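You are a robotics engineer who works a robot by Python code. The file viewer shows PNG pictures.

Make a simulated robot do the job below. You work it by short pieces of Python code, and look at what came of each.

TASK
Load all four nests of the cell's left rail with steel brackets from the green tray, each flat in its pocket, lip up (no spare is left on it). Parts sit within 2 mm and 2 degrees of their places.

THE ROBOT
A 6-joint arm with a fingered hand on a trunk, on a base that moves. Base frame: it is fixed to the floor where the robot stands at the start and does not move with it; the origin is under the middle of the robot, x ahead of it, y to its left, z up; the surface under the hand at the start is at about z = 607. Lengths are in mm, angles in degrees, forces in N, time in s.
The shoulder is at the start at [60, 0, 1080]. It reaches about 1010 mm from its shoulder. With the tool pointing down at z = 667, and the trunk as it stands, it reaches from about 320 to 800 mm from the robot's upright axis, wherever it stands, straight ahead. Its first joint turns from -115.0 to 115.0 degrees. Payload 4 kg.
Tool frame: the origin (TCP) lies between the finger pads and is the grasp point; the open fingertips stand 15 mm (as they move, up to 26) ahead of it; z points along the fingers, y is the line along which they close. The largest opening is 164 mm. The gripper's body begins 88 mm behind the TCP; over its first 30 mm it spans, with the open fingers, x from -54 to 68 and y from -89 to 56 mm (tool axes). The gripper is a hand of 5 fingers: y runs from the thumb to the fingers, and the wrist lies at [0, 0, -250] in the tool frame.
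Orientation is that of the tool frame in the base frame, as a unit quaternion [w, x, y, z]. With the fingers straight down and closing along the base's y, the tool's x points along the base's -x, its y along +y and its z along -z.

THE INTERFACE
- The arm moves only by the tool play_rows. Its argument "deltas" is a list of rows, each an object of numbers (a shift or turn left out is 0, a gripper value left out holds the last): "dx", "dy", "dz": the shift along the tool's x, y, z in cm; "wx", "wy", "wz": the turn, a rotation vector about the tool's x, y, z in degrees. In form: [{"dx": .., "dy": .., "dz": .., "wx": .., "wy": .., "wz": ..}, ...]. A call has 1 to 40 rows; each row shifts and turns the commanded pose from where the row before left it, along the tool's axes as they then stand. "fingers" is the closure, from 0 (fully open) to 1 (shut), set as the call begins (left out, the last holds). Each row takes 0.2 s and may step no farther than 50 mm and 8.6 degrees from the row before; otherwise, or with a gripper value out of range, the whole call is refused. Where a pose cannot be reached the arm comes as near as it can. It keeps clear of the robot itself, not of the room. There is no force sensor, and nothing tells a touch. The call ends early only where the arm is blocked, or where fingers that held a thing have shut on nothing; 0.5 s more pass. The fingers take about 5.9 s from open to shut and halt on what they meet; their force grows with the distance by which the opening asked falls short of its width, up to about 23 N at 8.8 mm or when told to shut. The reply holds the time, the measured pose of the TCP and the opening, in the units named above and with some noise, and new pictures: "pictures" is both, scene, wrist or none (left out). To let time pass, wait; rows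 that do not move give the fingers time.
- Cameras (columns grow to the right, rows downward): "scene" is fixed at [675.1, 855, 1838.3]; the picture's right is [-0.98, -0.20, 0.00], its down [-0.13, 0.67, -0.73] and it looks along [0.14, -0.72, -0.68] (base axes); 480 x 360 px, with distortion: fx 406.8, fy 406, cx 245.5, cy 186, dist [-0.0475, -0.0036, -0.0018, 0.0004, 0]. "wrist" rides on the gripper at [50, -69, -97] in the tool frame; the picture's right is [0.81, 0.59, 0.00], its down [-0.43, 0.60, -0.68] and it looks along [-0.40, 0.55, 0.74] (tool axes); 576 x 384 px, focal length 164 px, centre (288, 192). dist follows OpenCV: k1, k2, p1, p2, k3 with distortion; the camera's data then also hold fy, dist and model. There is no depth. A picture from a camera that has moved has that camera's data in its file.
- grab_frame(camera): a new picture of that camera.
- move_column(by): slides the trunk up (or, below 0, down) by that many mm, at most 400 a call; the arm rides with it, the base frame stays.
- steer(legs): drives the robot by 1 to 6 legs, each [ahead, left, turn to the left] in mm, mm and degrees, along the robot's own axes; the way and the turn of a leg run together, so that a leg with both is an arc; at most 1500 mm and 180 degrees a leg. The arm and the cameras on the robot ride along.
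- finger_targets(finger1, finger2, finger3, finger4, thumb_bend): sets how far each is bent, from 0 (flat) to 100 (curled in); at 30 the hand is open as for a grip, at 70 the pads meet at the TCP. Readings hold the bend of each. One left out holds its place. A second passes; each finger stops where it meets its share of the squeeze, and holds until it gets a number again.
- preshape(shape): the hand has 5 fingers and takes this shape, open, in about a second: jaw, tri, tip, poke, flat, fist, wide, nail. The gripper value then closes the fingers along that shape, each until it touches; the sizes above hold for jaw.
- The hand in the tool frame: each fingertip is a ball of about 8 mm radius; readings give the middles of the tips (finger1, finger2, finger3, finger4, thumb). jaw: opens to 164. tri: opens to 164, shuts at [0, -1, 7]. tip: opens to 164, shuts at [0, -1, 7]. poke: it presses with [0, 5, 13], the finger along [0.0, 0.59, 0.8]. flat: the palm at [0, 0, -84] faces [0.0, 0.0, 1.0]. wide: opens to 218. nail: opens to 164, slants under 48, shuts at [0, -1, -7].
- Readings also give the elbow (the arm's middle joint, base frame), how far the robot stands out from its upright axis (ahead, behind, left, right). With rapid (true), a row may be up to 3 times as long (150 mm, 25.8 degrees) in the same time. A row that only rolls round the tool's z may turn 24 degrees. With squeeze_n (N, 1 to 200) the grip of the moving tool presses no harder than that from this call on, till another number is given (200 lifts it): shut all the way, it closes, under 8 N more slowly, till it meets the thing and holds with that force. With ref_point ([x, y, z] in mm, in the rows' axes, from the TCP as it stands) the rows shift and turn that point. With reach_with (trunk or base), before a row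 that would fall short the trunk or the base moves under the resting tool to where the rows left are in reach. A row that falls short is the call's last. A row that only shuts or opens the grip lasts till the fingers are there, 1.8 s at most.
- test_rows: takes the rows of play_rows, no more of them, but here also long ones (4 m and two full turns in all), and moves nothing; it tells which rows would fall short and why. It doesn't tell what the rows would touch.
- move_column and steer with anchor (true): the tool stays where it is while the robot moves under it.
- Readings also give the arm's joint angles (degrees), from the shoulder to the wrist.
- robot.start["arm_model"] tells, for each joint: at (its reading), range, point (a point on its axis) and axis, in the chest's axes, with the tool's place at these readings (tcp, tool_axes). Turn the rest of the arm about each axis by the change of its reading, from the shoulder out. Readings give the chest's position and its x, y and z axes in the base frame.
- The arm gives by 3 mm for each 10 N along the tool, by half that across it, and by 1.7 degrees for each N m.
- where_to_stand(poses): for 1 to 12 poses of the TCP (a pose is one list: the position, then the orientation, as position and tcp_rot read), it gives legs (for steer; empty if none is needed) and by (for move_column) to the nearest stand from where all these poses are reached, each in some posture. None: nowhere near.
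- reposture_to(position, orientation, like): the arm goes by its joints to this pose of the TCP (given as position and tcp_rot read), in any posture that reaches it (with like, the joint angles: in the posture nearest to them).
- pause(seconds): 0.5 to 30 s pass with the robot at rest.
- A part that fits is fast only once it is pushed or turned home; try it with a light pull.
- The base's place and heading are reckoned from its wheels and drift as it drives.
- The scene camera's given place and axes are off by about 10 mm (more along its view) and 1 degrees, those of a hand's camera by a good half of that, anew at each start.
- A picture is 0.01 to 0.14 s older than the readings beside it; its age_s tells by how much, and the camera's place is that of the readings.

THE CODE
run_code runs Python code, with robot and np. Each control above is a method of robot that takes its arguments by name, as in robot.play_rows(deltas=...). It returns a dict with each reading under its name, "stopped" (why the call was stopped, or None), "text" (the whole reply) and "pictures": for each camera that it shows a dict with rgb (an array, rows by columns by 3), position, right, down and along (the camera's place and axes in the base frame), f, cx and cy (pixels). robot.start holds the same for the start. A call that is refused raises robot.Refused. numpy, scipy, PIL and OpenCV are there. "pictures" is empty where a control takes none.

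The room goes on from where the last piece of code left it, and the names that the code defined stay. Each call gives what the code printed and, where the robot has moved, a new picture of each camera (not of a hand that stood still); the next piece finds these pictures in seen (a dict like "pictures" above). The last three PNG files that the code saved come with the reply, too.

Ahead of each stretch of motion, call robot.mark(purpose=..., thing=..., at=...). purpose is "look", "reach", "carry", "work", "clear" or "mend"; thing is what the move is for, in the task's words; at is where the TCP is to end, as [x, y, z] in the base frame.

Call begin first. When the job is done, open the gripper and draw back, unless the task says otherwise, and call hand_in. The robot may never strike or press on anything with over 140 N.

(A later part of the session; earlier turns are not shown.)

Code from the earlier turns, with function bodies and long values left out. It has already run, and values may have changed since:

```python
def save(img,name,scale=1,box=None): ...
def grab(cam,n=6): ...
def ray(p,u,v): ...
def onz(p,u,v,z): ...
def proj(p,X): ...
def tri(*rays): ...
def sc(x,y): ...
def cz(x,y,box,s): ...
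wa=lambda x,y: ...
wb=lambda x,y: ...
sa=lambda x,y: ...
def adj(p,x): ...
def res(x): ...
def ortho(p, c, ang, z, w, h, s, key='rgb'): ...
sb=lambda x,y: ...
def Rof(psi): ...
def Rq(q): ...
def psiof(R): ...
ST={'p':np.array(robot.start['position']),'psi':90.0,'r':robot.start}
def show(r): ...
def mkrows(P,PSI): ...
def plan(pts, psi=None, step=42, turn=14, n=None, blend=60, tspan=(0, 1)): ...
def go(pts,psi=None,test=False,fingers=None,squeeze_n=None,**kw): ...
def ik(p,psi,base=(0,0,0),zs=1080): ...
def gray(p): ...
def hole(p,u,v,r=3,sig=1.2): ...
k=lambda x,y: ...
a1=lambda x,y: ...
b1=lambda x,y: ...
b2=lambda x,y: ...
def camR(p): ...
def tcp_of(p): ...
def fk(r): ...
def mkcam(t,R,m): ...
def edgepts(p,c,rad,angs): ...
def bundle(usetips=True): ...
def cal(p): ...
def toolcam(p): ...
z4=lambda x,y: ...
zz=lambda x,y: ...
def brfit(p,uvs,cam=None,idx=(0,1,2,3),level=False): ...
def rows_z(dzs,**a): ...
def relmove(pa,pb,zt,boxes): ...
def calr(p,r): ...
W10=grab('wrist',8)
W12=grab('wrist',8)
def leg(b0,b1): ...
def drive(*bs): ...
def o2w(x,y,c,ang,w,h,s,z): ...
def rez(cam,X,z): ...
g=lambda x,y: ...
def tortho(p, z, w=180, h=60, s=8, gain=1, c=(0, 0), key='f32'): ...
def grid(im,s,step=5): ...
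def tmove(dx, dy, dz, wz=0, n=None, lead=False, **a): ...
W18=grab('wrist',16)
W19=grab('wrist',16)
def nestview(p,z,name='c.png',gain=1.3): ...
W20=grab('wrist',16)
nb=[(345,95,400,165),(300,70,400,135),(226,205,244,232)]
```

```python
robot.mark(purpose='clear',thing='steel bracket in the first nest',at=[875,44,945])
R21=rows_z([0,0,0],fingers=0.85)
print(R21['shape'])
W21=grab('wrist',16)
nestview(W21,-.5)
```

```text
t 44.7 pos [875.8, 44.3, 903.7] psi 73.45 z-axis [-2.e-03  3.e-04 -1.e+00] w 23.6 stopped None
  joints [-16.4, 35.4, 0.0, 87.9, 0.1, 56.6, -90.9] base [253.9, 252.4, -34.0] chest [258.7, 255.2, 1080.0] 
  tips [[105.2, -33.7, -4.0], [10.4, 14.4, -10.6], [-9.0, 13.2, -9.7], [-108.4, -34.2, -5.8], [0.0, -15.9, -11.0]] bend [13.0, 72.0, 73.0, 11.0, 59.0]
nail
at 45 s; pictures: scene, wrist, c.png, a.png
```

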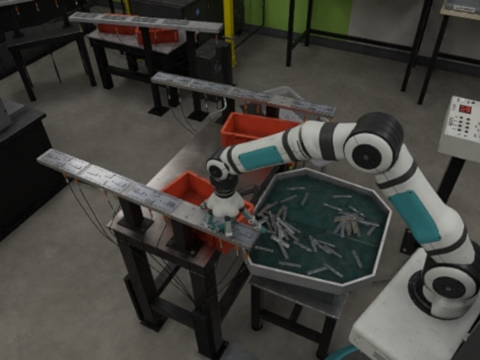

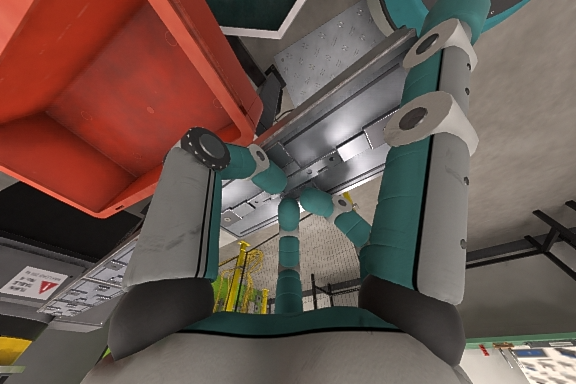

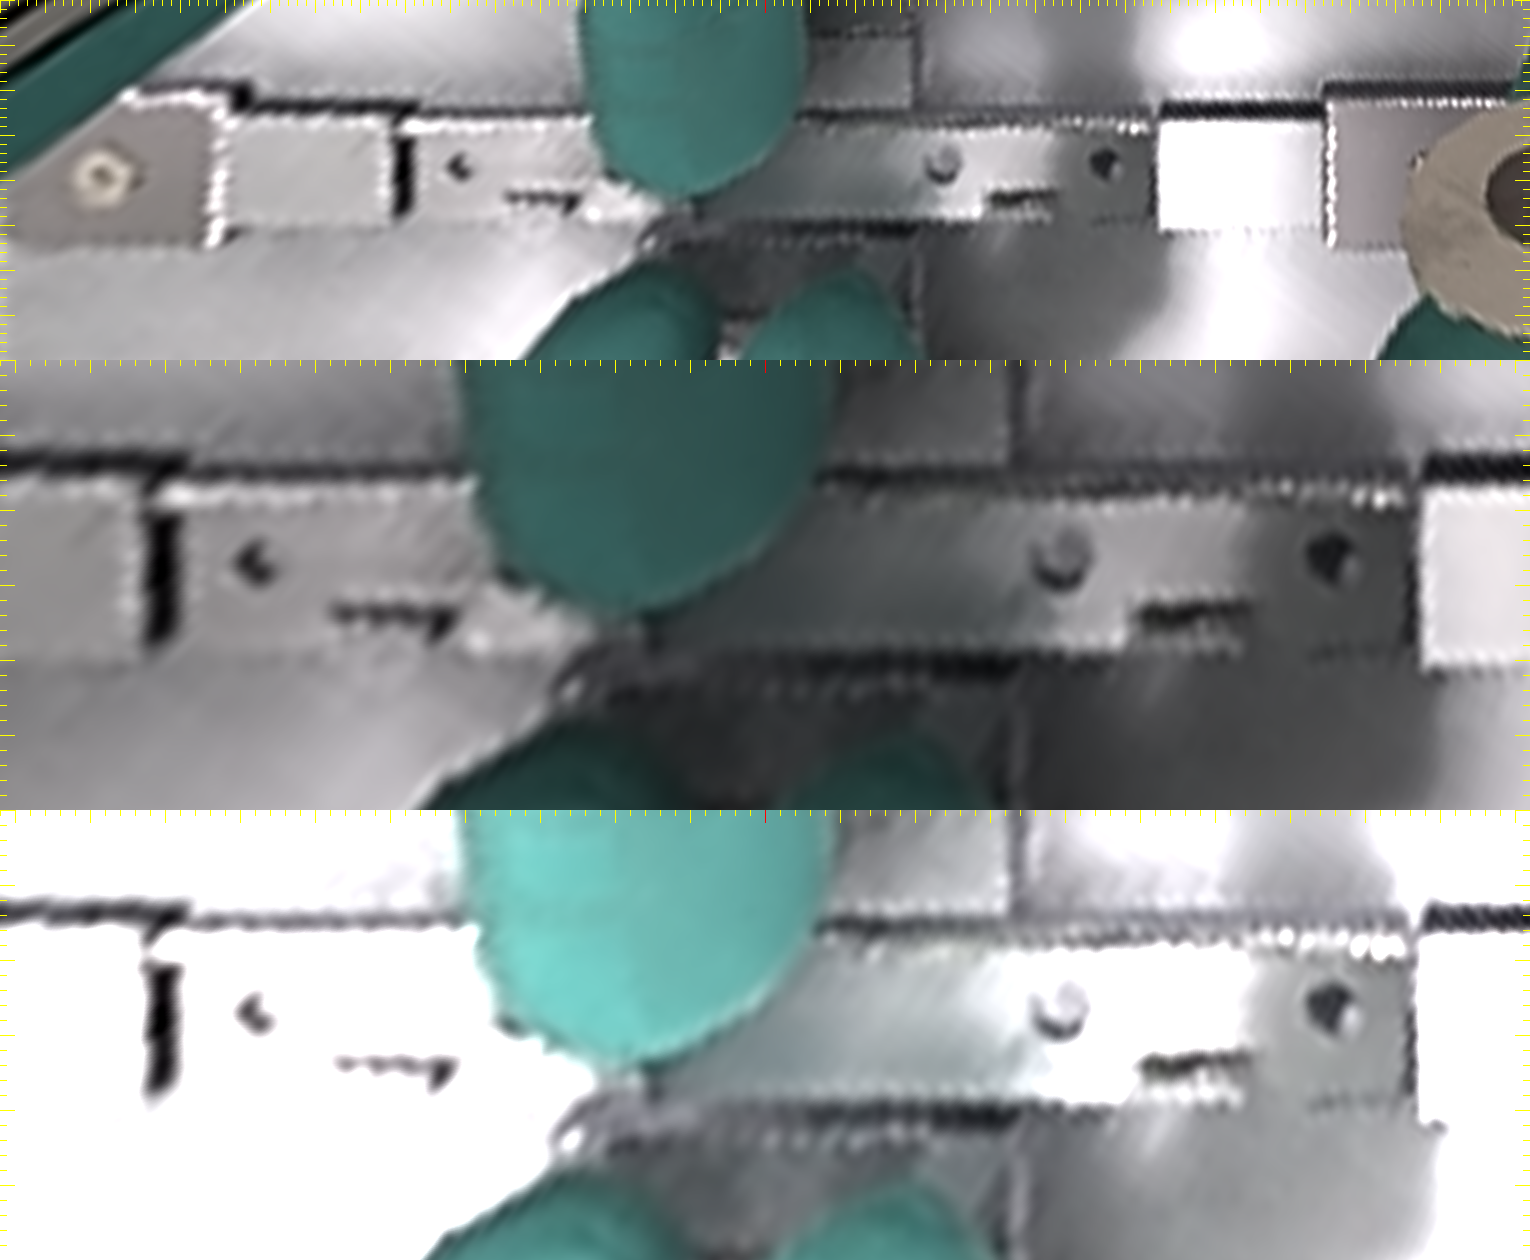

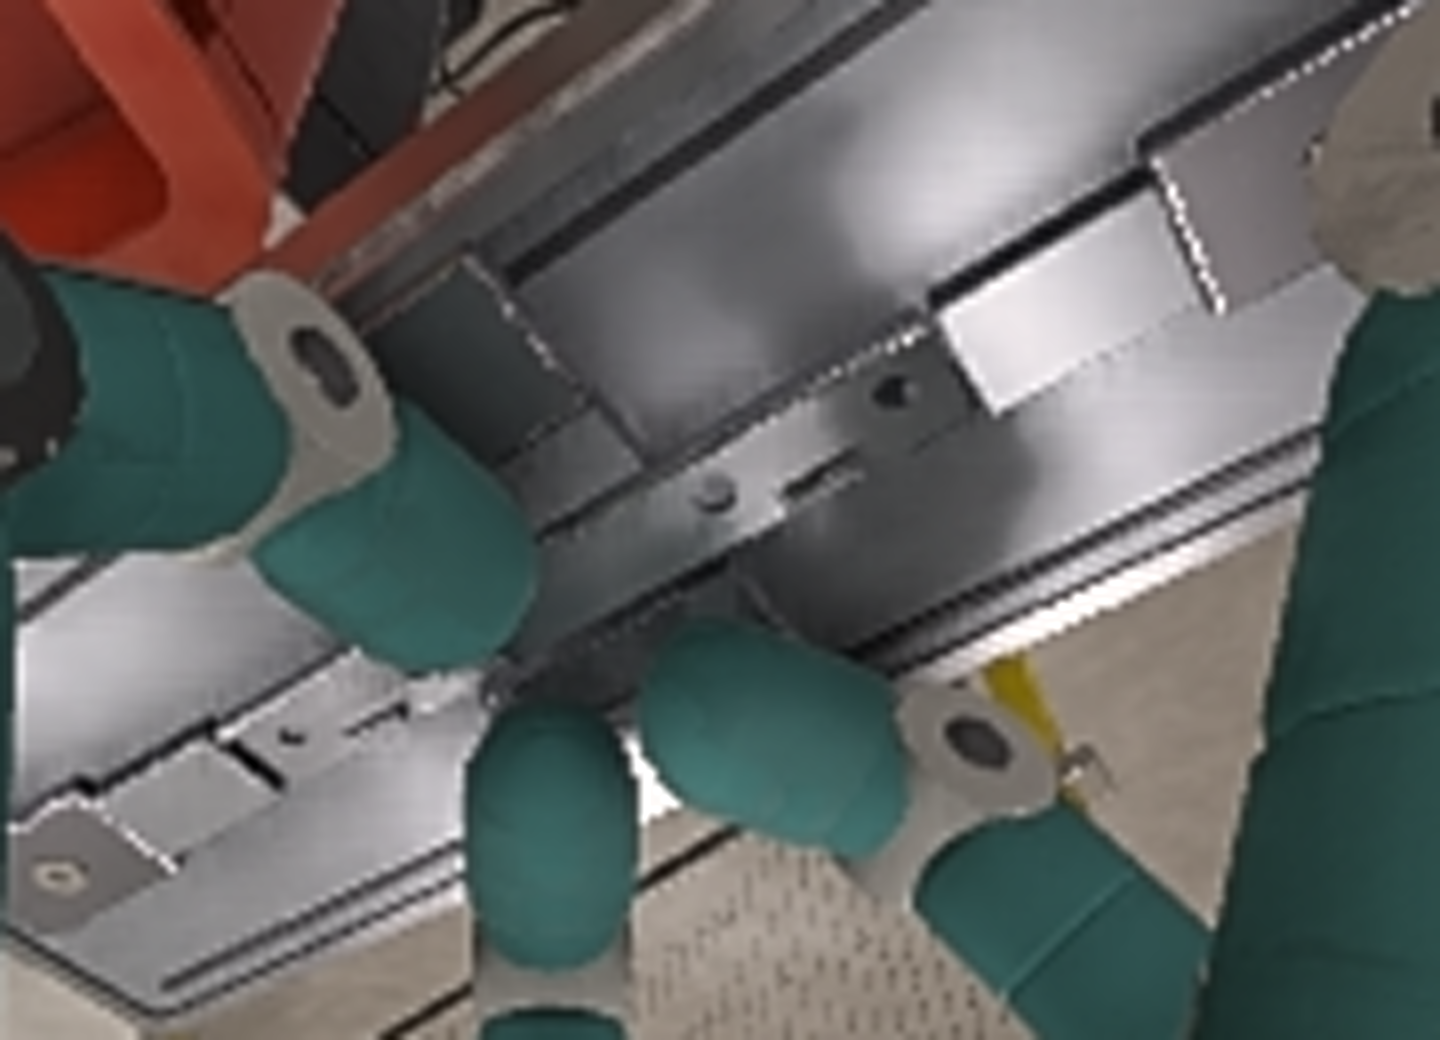

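```python
print(ik([537,-389,607],73.8,ST['r']['robot x, y, heading']))
p=ST['p'];path=[[p[0],p[1],975],[610,-260,950],[537,-389,740],[537,-389,645]]
go(path,73.8,test=True,blend=70)
robot.mark(purpose='reach',thing='second steel bracket in the green tray',at=[537,-389,607])
R22=go(path,73.8,blend=70,squeeze_n=200)
W22=grab('wrist',12);c22=calr(W22,R22);print(c22['tcp'])
save(grid(tortho(W22,c22['tcp'][2]-610.3,260,160,5.5),5.5),'a.png')
save(W22['rgb'],'b.png',10,(220,100,360,230))
```

```text
(array([  35.,   76.,   62.,   42., -143.]), 652)
21 every row is in reach
fingertips at the last pose, as now bent (base frame): [[428.0, -393.0, 647.0], [533.0, -373.0, 653.0], [551.0, -379.0, 654.0], [633.0, -453.0, 650.0], [534.0, -405.0, 654.0]]
t 50.0 pos [538.6, -390.1, 642.2] psi 73.90 z-axis [ 2.e-03 -3.e-04 -1.e+00] w 24.6 stopped None
  joints [35.4, 70.6, 0.0, 66.0, 0.3, 43.3, -143.4] base [253.9, 252.4, -34.0] chest [256.6, 253.4, 1080.2] 
  tips [[113.1, -37.1, -10.8], [11.8, 16.7, -6.7], [-12.2, 16.9, -7.0], [-113.1, -37.1, -11.1], [0.6, -20.4, -7.0]] bend [0.0, 70.0, 70.0, 0.0, 58.0]
[ 537.45887121 -389.11562722  642.98074542]
at 50 s; pictures: scene, wrist, a.png, b.png
```

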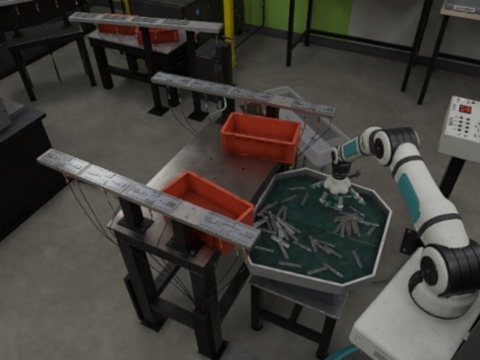

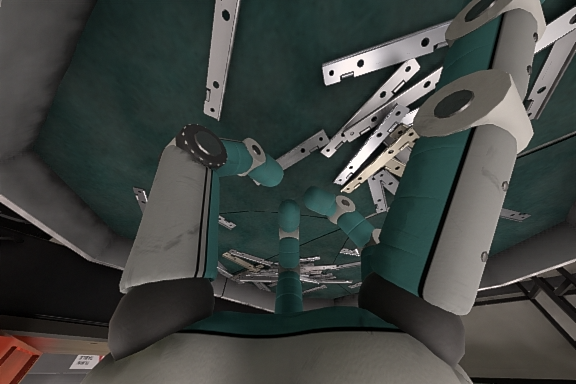

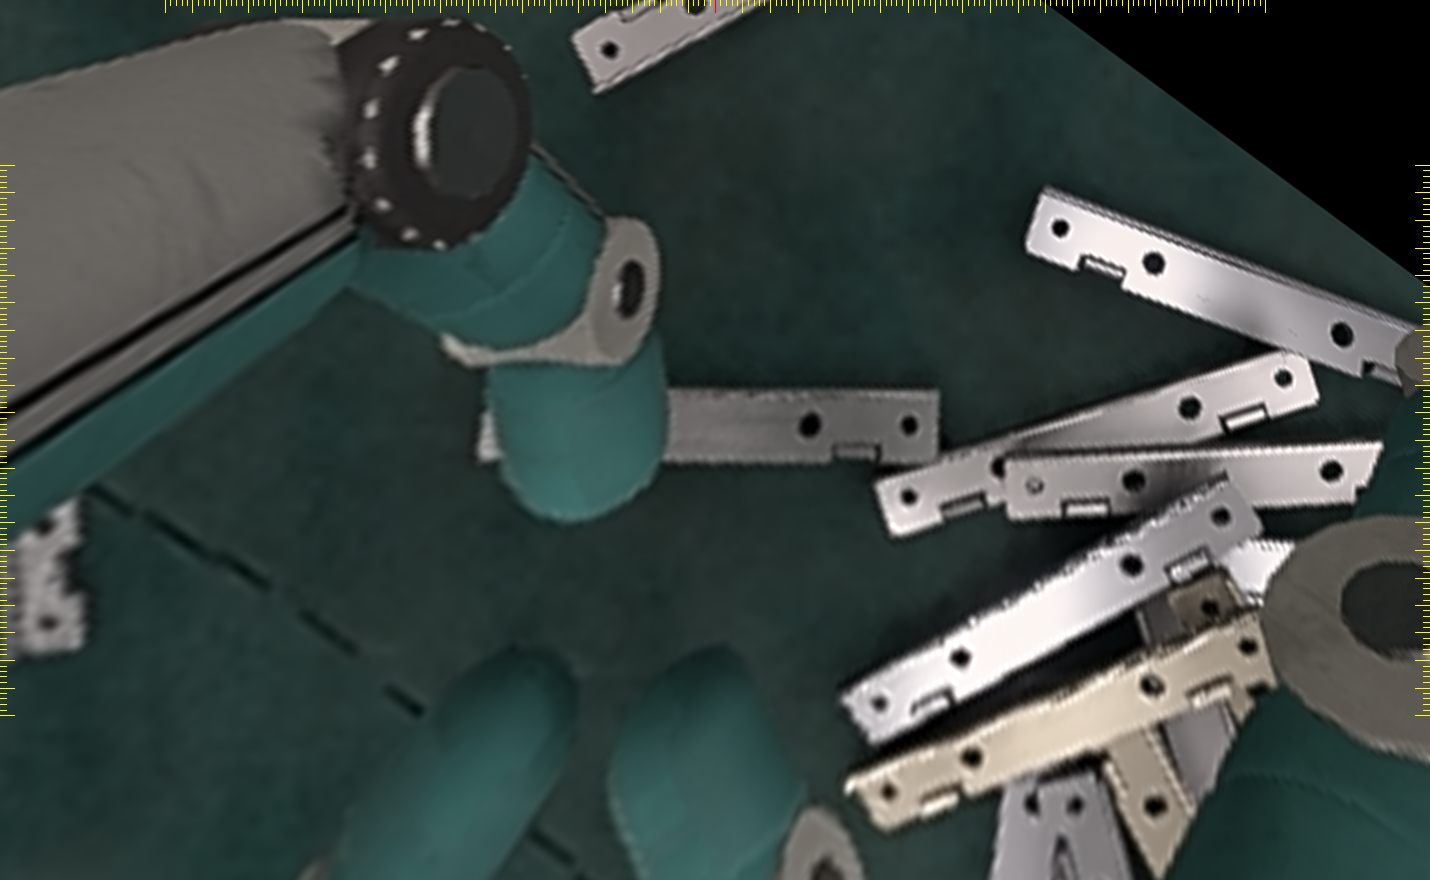

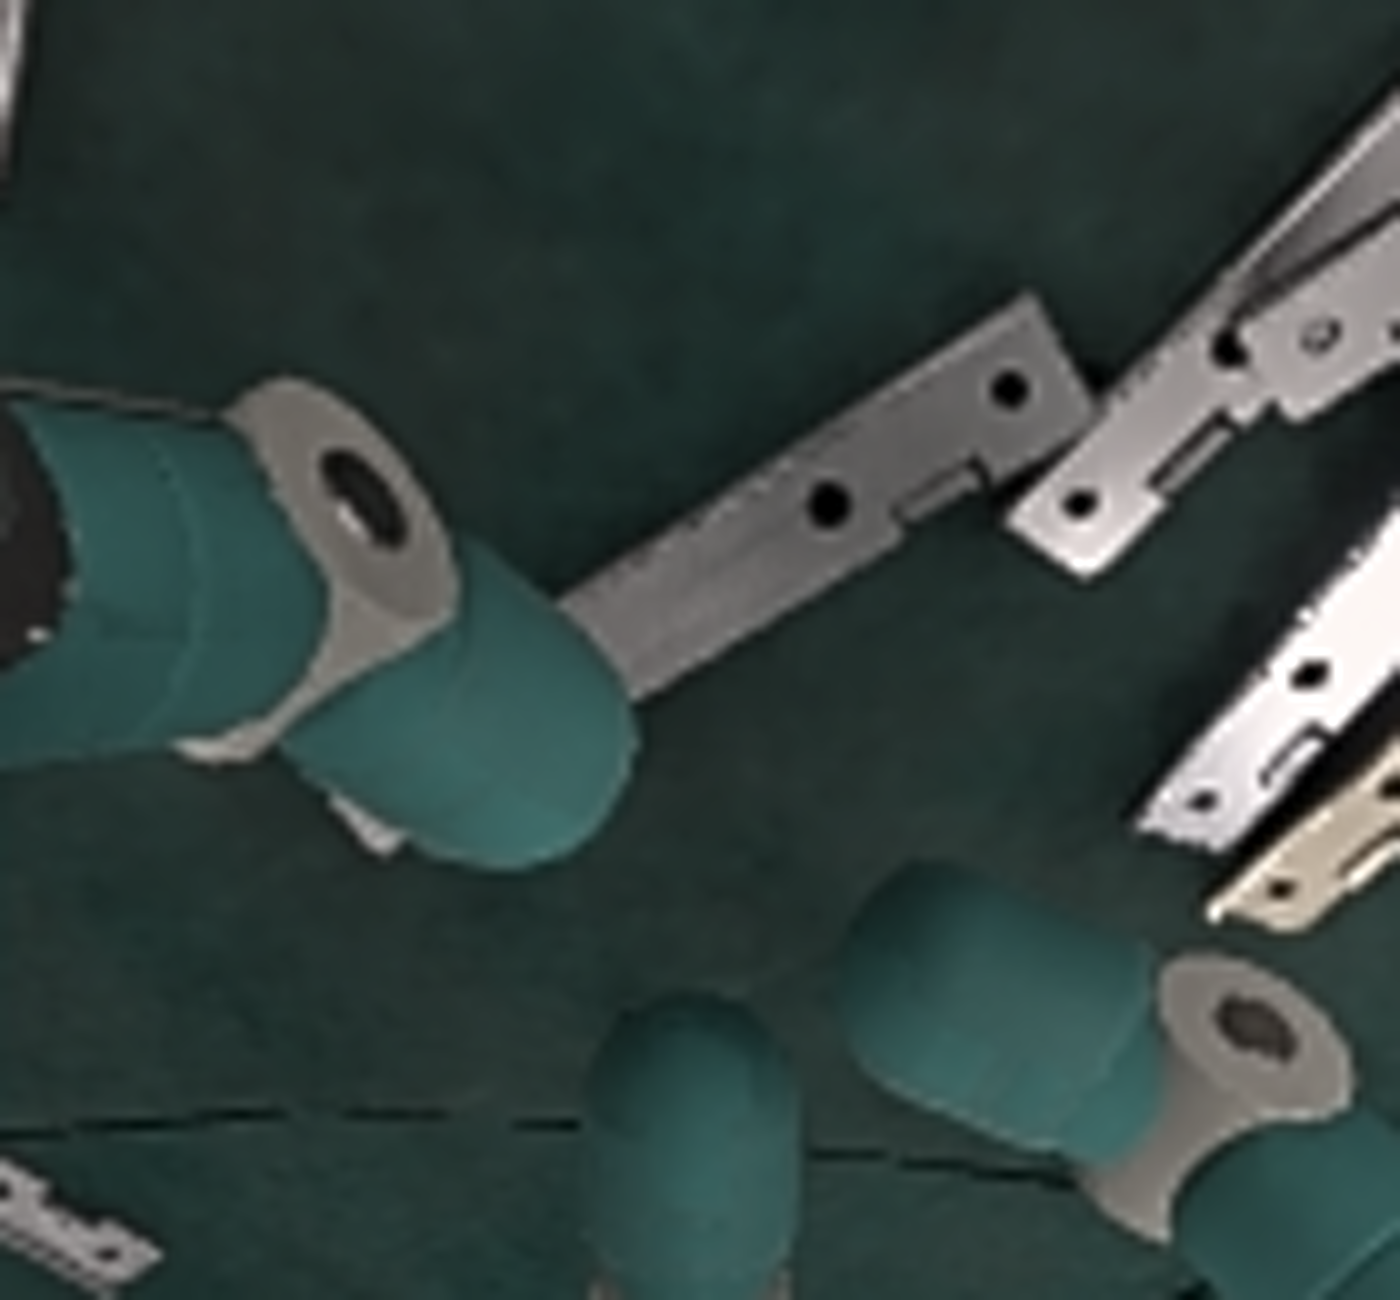

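```python
R23=tmove(-1.0,-1.0,38.0,0,n=7,lead=True)
W23=grab('wrist',8)
save(W23['rgb'],'b.png',10,(220,130,360,250))
save(np.vstack([grid(tortho(p,-2.6,100,30,15,gain=1.3),15) for p in(W10,W23)]),'a.png')
```

```text
t 51.9 pos [539.1, -390.5, 606.3] psi 73.90 z-axis [ 2.e-03 -3.e-04 -1.e+00] w 24.8 stopped None
  joints [35.4, 75.6, 0.0, 62.0, 0.3, 42.3, -143.4] base [253.9, 252.4, -34.0] chest [256.5, 253.7, 1080.3] 
  tips [[113.1, -37.1, -10.8], [11.8, 17.3, -7.5], [-12.0, 16.2, -7.9], [-113.1, -37.1, -11.1], [-0.2, -19.9, -8.2]] bend [0.0, 70.0, 70.0, 0.0, 58.0]
cmd [ 537.7 -390.2  607. ] fk [ 537.3 -389.5  607.6]
at 52 s; pictures: scene, wrist, b.png, a.png
```

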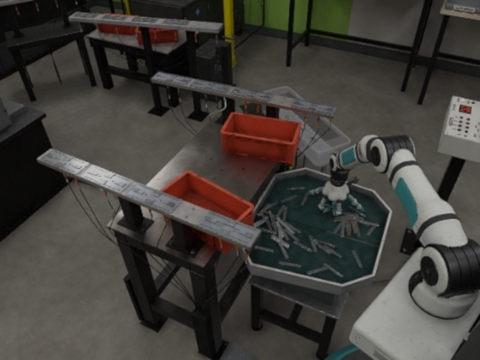

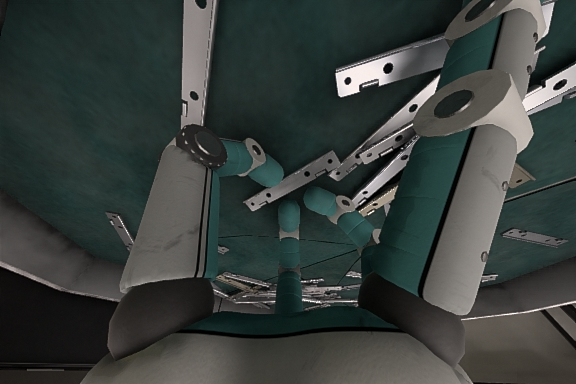

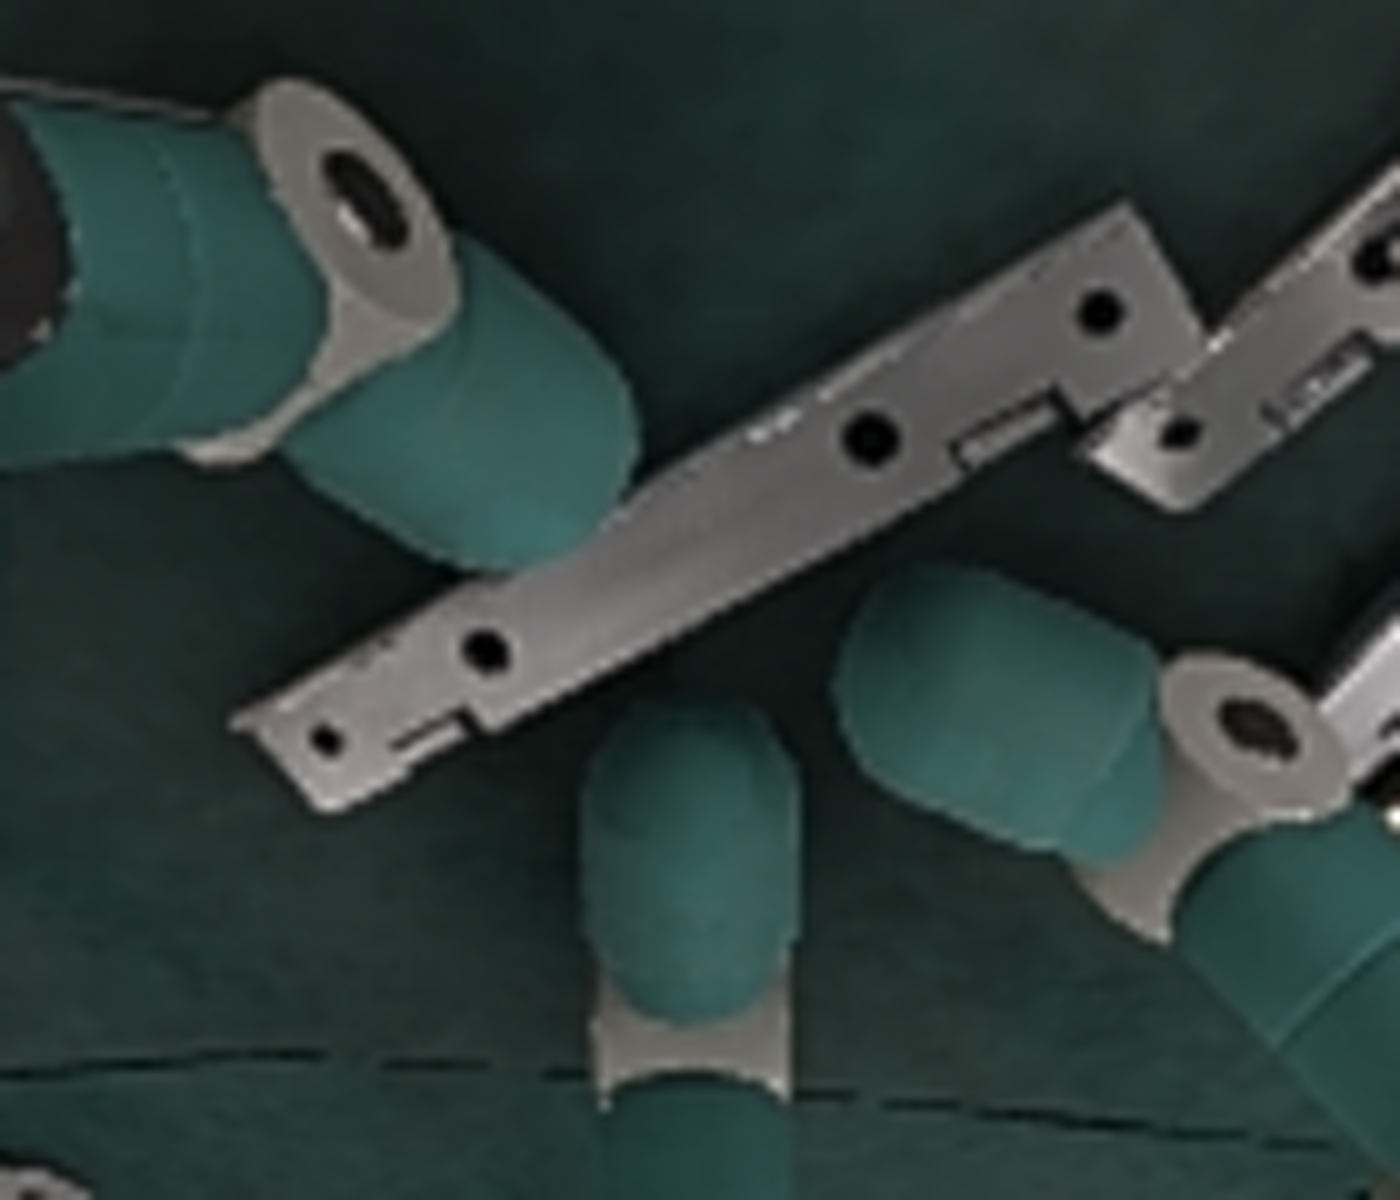

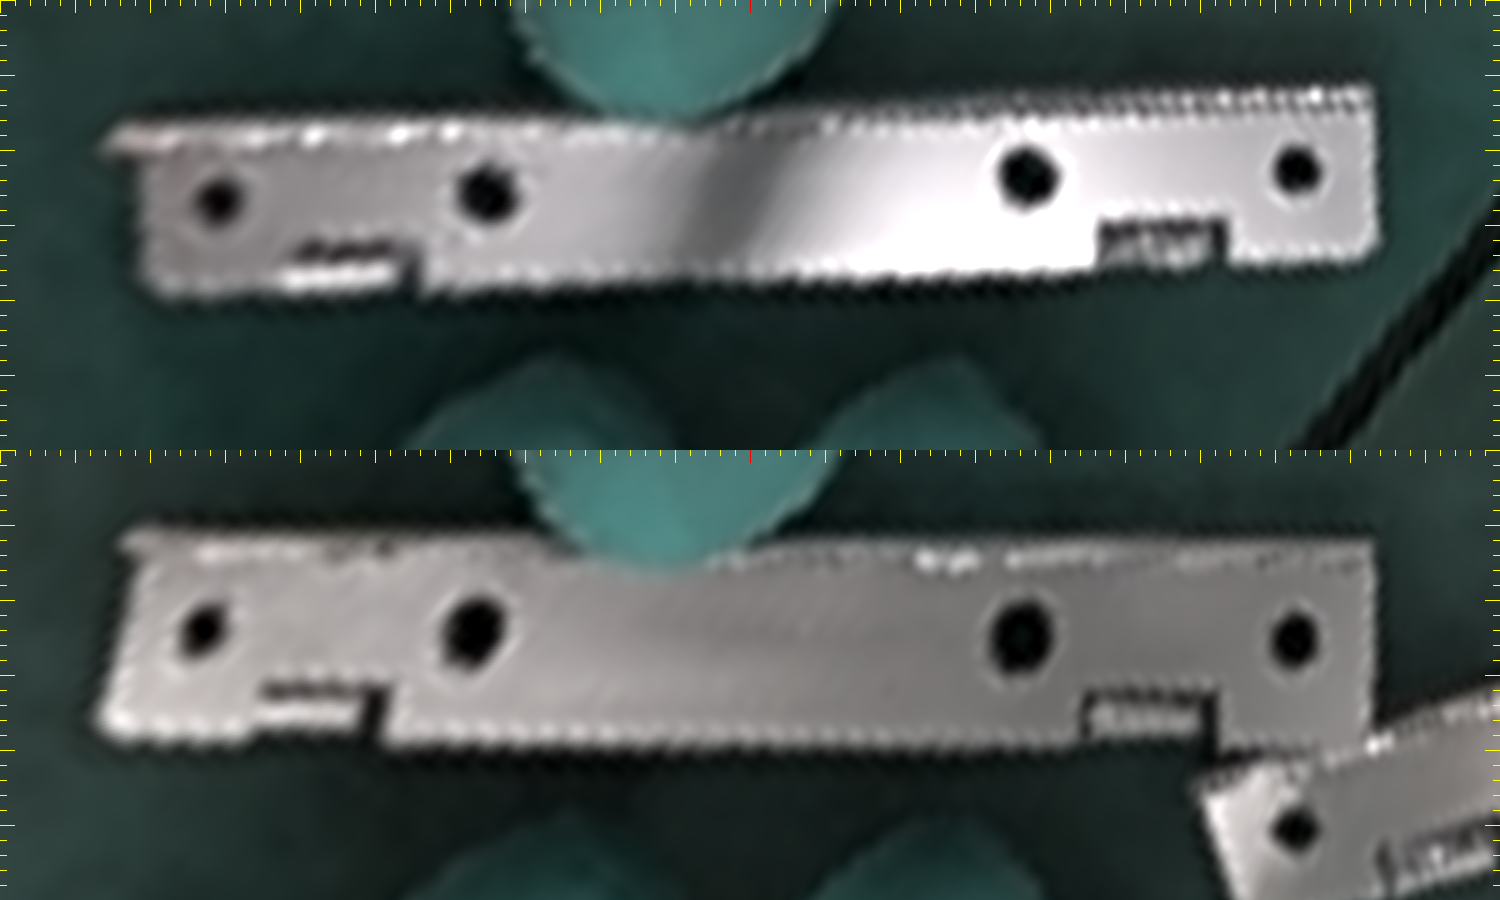

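```python
R24=rows_z([-.5,0,0,0,0,0],fingers=0.96,squeeze_n=5)
W24=grab('wrist',8)
save(W24['rgb'],'b.png',10,(220,130,360,250))
save(np.vstack([grid(tortho(p,-2.6,100,30,15,gain=1.3),15) for p in(W23,W24)]),'a.png')
```

```text
t 53.8 pos [539.1, -392.2, 606.9] psi 73.90 z-axis [ 0.0028 -0.0085 -1.    ] w 11.0 stopped None
  joints [35.3, 75.4, 0.0, 62.1, 0.0, 41.9, -143.1] base [253.9, 252.4, -34.0] chest [258.5, 253.9, 1080.3] 
  tips [[106.5, -33.3, -4.9], [6.9, 9.7, -8.7], [-7.0, 10.0, -8.2], [-105.1, -33.6, -4.2], [0.1, -12.9, -8.2]] bend [11.0, 74.0, 74.0, 11.0, 62.0]
at 54 s; pictures: scene, wrist, b.png, a.png
```

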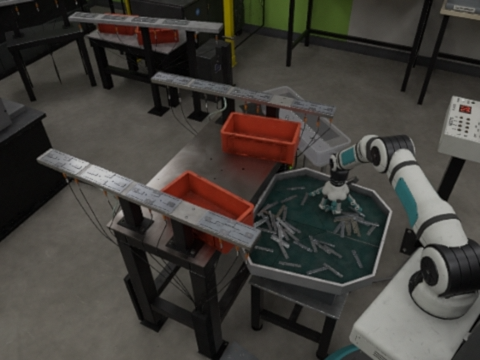

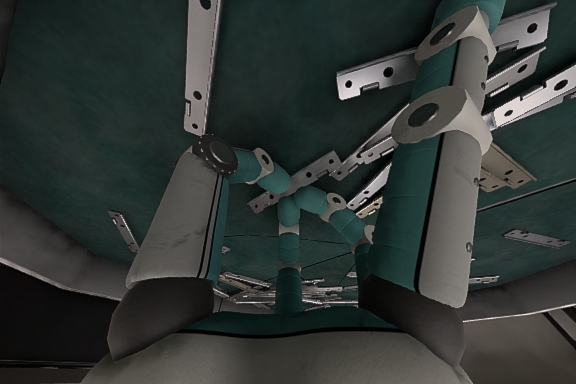

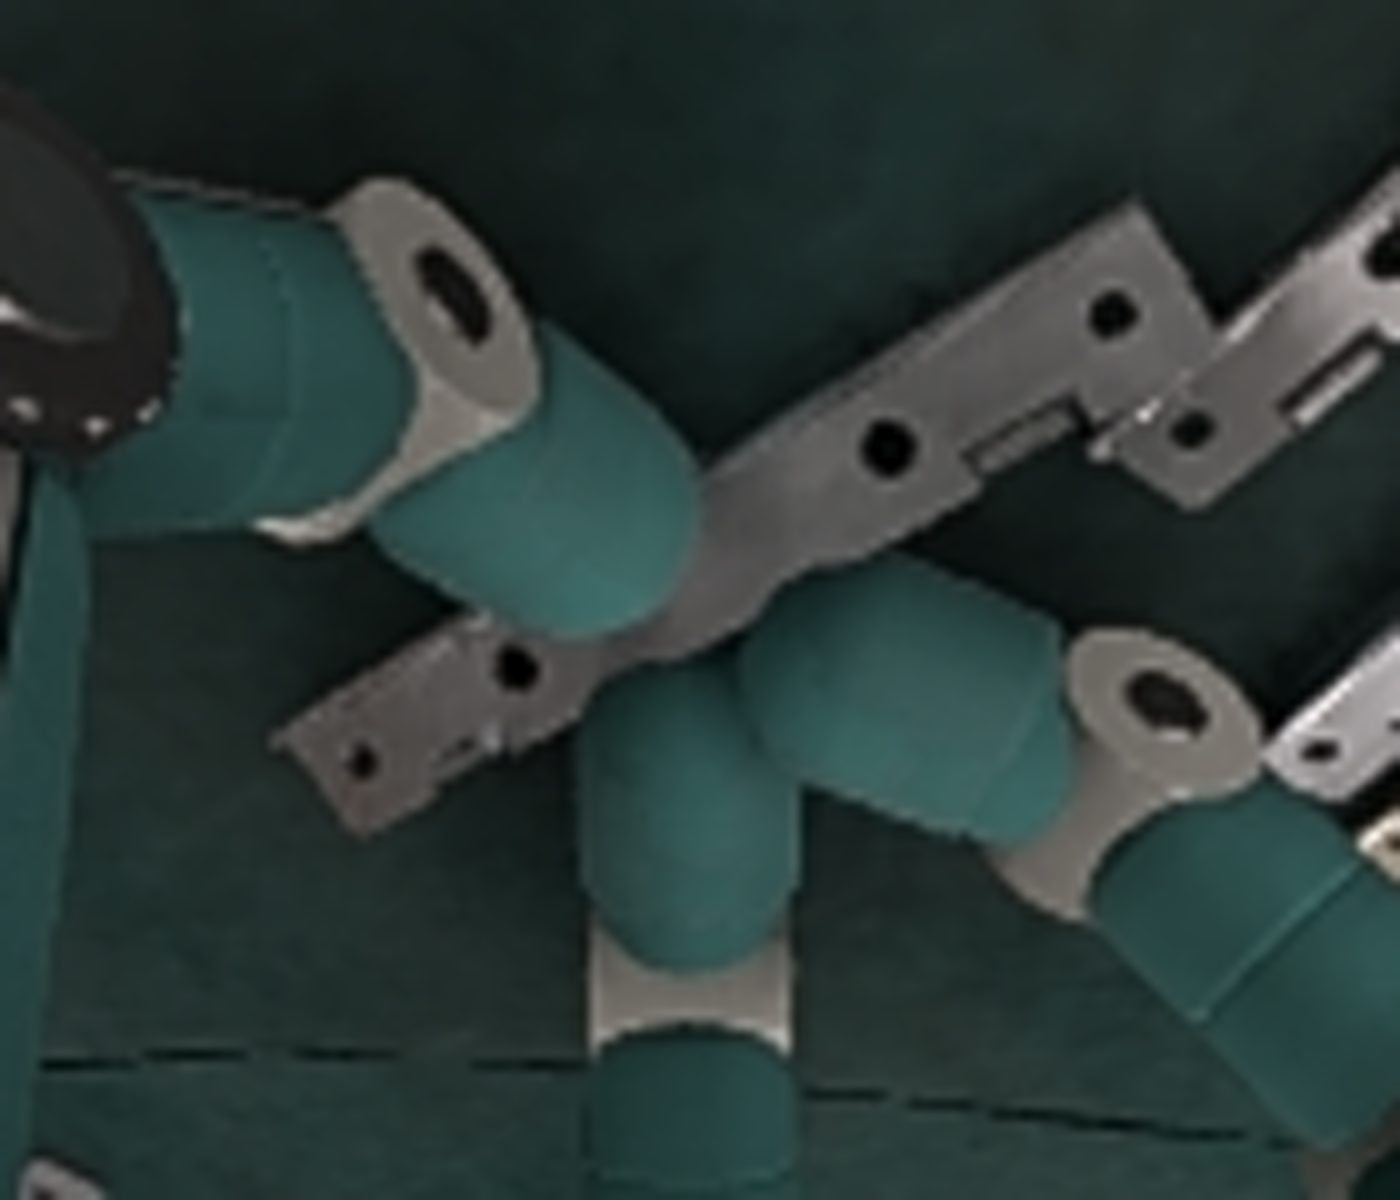

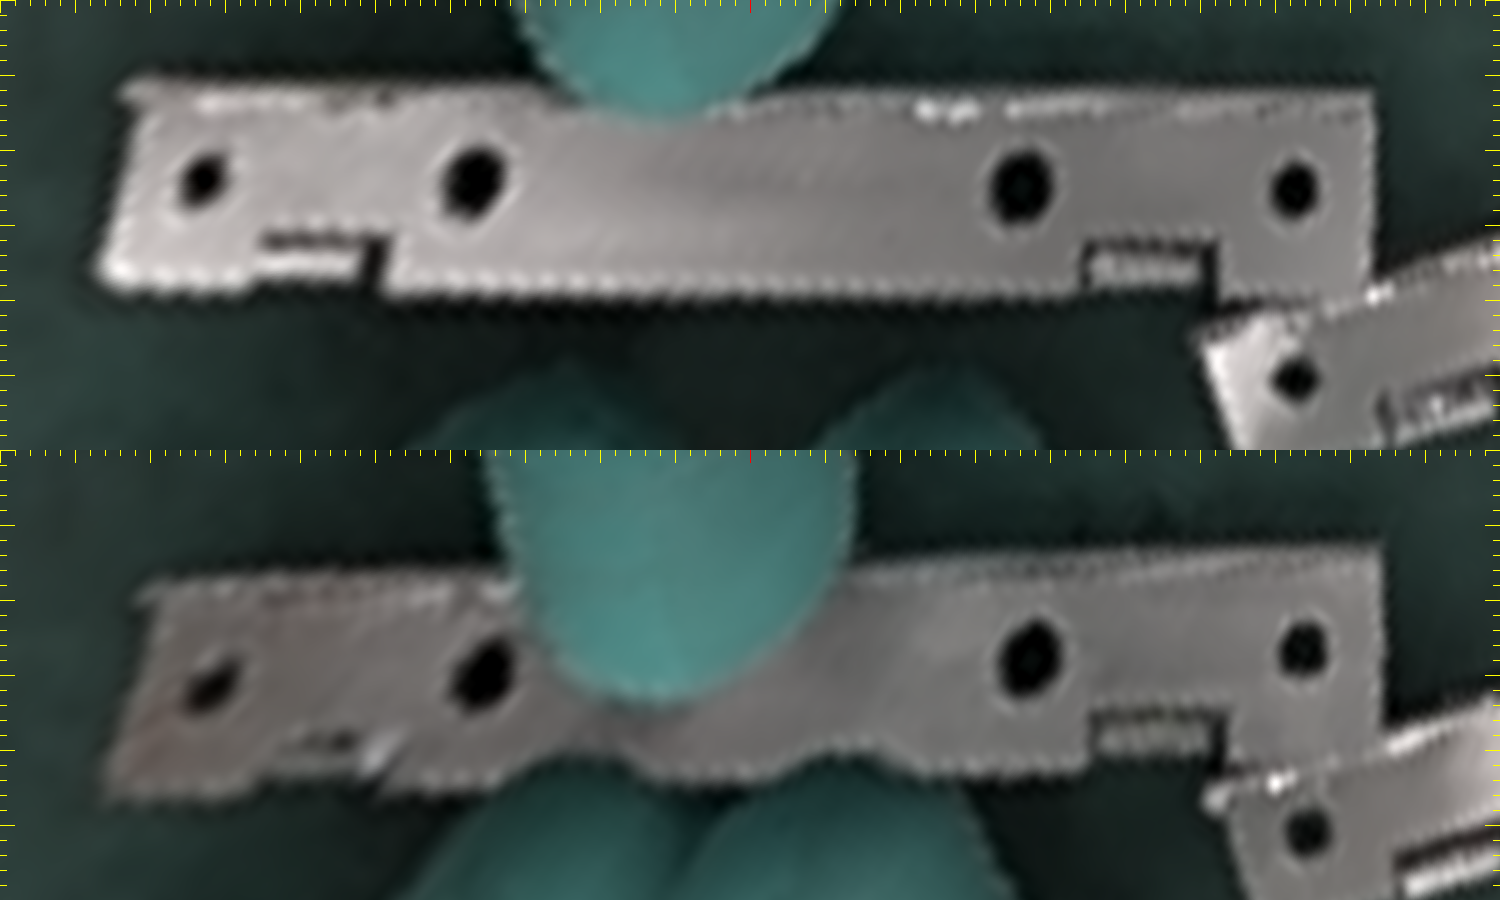

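```python
robot.mark(purpose='carry',thing='second steel bracket to the second nest of the left rail',at=[1146,-38,905])
R25=rows_z([2,3,4,6,8,8])
W25=grab('wrist',8)
save(W25['rgb'],'b.png',10,(220,130,360,250))
save(np.vstack([grid(tortho(p,-1.5,100,30,15,gain=1.3),15) for p in(W12,W25)]),'a.png')
```

```text
t 55.4 pos [538.6, -388.9, 636.1] psi 73.79 z-axis [ 0.0042  0.0014 -1.    ] w 9.4 stopped None
  joints [35.4, 71.5, 0.0, 65.3, 0.3, 43.1, -143.4] base [253.9, 252.4, -34.0] chest [258.7, 253.4, 1080.2] 
  tips [[101.4, -33.6, -0.8], [6.6, 10.0, -7.2], [-7.0, 10.0, -8.2], [-99.7, -31.7, 0.6], [0.0, -12.4, -8.2]] bend [15.0, 73.0, 74.0, 16.0, 62.0]
at 55 s; pictures: scene, wrist, b.png, a.png
```

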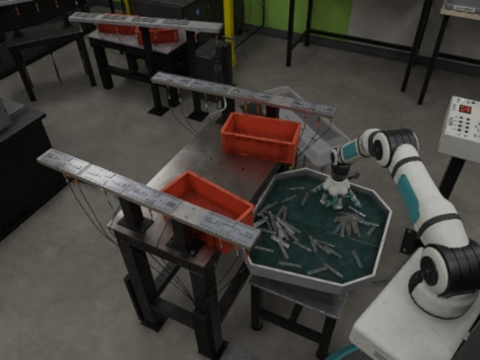

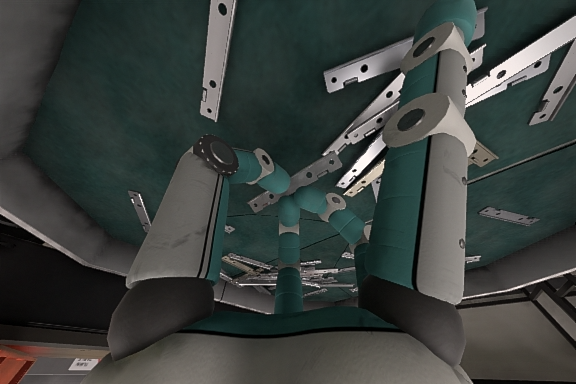

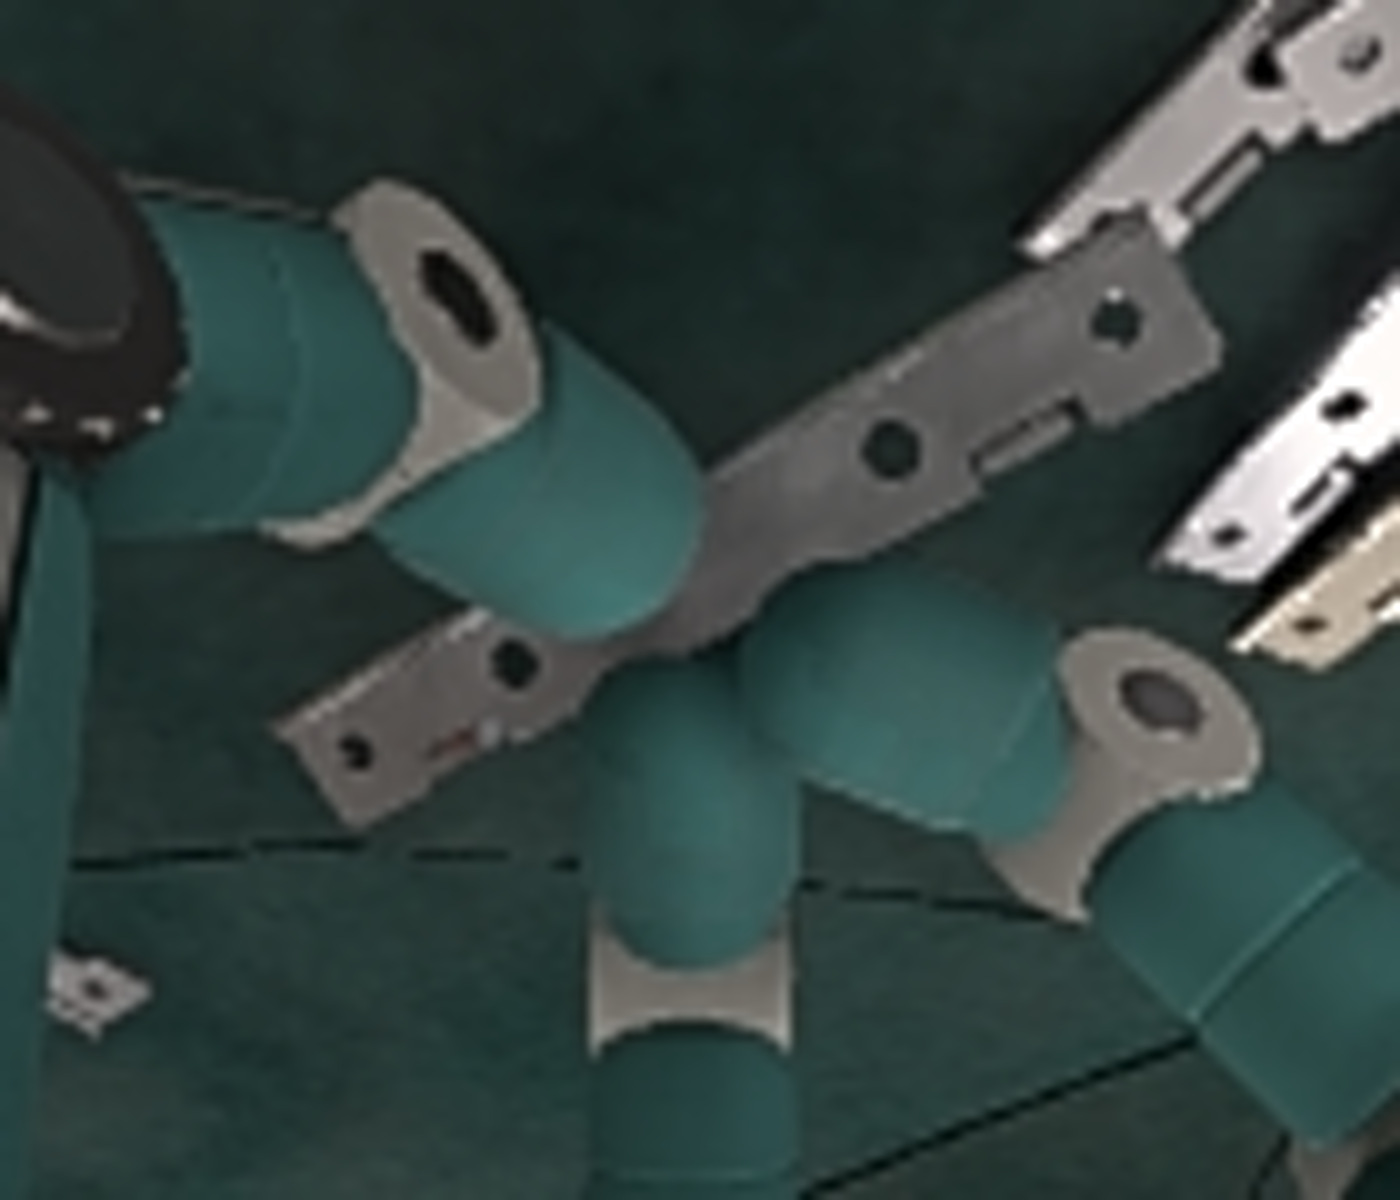

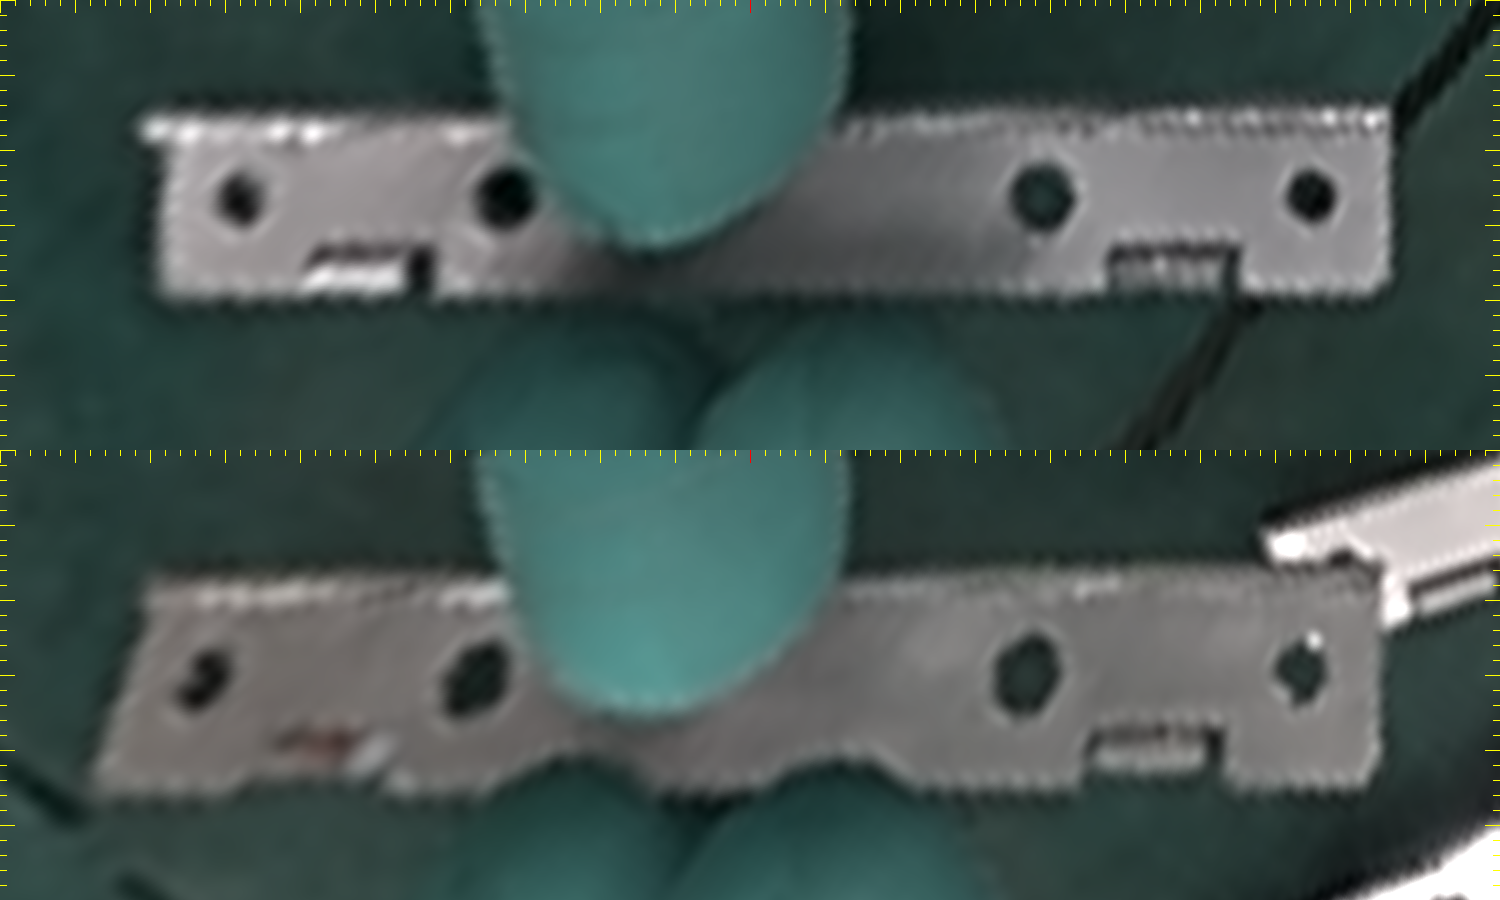

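```python
R26=robot.finger_targets(finger1=0,finger4=0);show(R26)
W26=grab('wrist',8)
uvh2=[zz(355,751),zz(515,663),zz(891,450),zz(1115,322)]
brfit(W25,uvh2,level=True);brfit(W26,uvh2,level=True);brfit(W26,uvh2)
save(np.vstack([grid(tortho(p,-3.3,100,30,15,gain=1.3),15) for p in(W25,W26)]),'a.png')
# plan the next stand (first-frame coordinates)
for b in[(680,300,-60),(690,310,-65),(700,320,-70),(680,300,-75)]:
    print(b,'foot',np.hypot(b[0]-945,b[1]-70).round(),'leg',np.hypot(b[0]-470,b[1]+23).round())
    for n,p,ps in[('n2',(1143,-54,960),72),('n3',(1338,-115,950),72),('n3',(1338,-115,905),72),('B',(642,-431,605),-14),('F',(713,-414,605),-50)]:print('  ',n,ik(p,ps,b))
```

```text
t 56.3 pos [538.5, -389.0, 635.8] psi 73.79 z-axis [ 0.0042  0.0014 -1.    ] w 88.0 stopped None
  joints [35.4, 71.6, 0.0, 65.2, 0.3, 43.1, -143.4] base [253.9, 252.4, -34.0] chest [258.4, 253.9, 1080.6] 
  tips [[100.3, -33.2, -1.9], [6.6, 10.0, -7.2], [-7.0, 10.0, -8.2], [-99.7, -31.7, 0.6], [0.0, -12.4, -8.2]] bend [16.0, 73.0, 73.0, 16.0, 62.0]
bracket in tool: centre [ 0.96 -0.96 -3.03] yaw,pitch [-0.49 -0.  ] res 0.14
bracket in tool: centre [0.44 6.   3.49] yaw,pitch [-3.27  0.01] res 10.27
bracket in tool: centre [ 7.75  2.3  -1.31] yaw,pitch [31.7  39.77] res 7.33
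(680, 300, -60) foot 351.0 leg 385.0
   n2 (array([ -25.,   22.,  101.,   58., -107.]), 529)
   n3 (array([ -30.,   59.,   41.,   80., -102.]), 726)
   n3 (array([ -30.,   60.,   45.,   75., -102.]), 726)
   B (array([ 36.,  82.,  50.,  48., -82.]), 683)
   F (array([ 30.,  78.,  58.,  44., -40.]), 663)
(690, 310, -65) foot 350.0 leg 399.0
   n2 (array([ -29.,   22.,  101.,   58., -108.]), 529)
   n3 (array([ -34.,   58.,   42.,   80., -103.]), 725)
   n3 (array([ -34.,   60.,   45.,   75., -103.]), 725)
   B (array([ 31.,  83.,  46.,  50., -82.]), 691)
   F (array([ 25.,  79.,  55.,  46., -40.]), 670)
(700, 320, -70) foot 350.0 leg 413.0
   n2 (array([ -33.,   22.,  101.,   58., -109.]), 529)
   n3 (array([ -38.,   58.,   42.,   80., -104.]), 725)
   n3 (array([ -38.,   60.,   45.,   75., -104.]), 725)
   B (array([ 26.,  85.,  42.,  53., -82.]), 700)
   F (array([ 21.,  81.,  52.,  47., -41.]), 678)
(680, 300, -75) foot 351.0 leg 385.0
   n2 (array([ -41.,   23.,   99.,   58., -106.]), 537)
   n3 (array([ -46.,   62.,   35.,   83., -101.]), 736)
   n3 (array([ -46.,   63.,   39.,   78., -101.]), 736)
   B (array([ 20.,  80.,  53.,  47., -81.]), 676)
   F (array([ 13.,  77.,  60.,  43., -38.]), 657)
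at 56 s; pictures: scene, wrist, a.png
```

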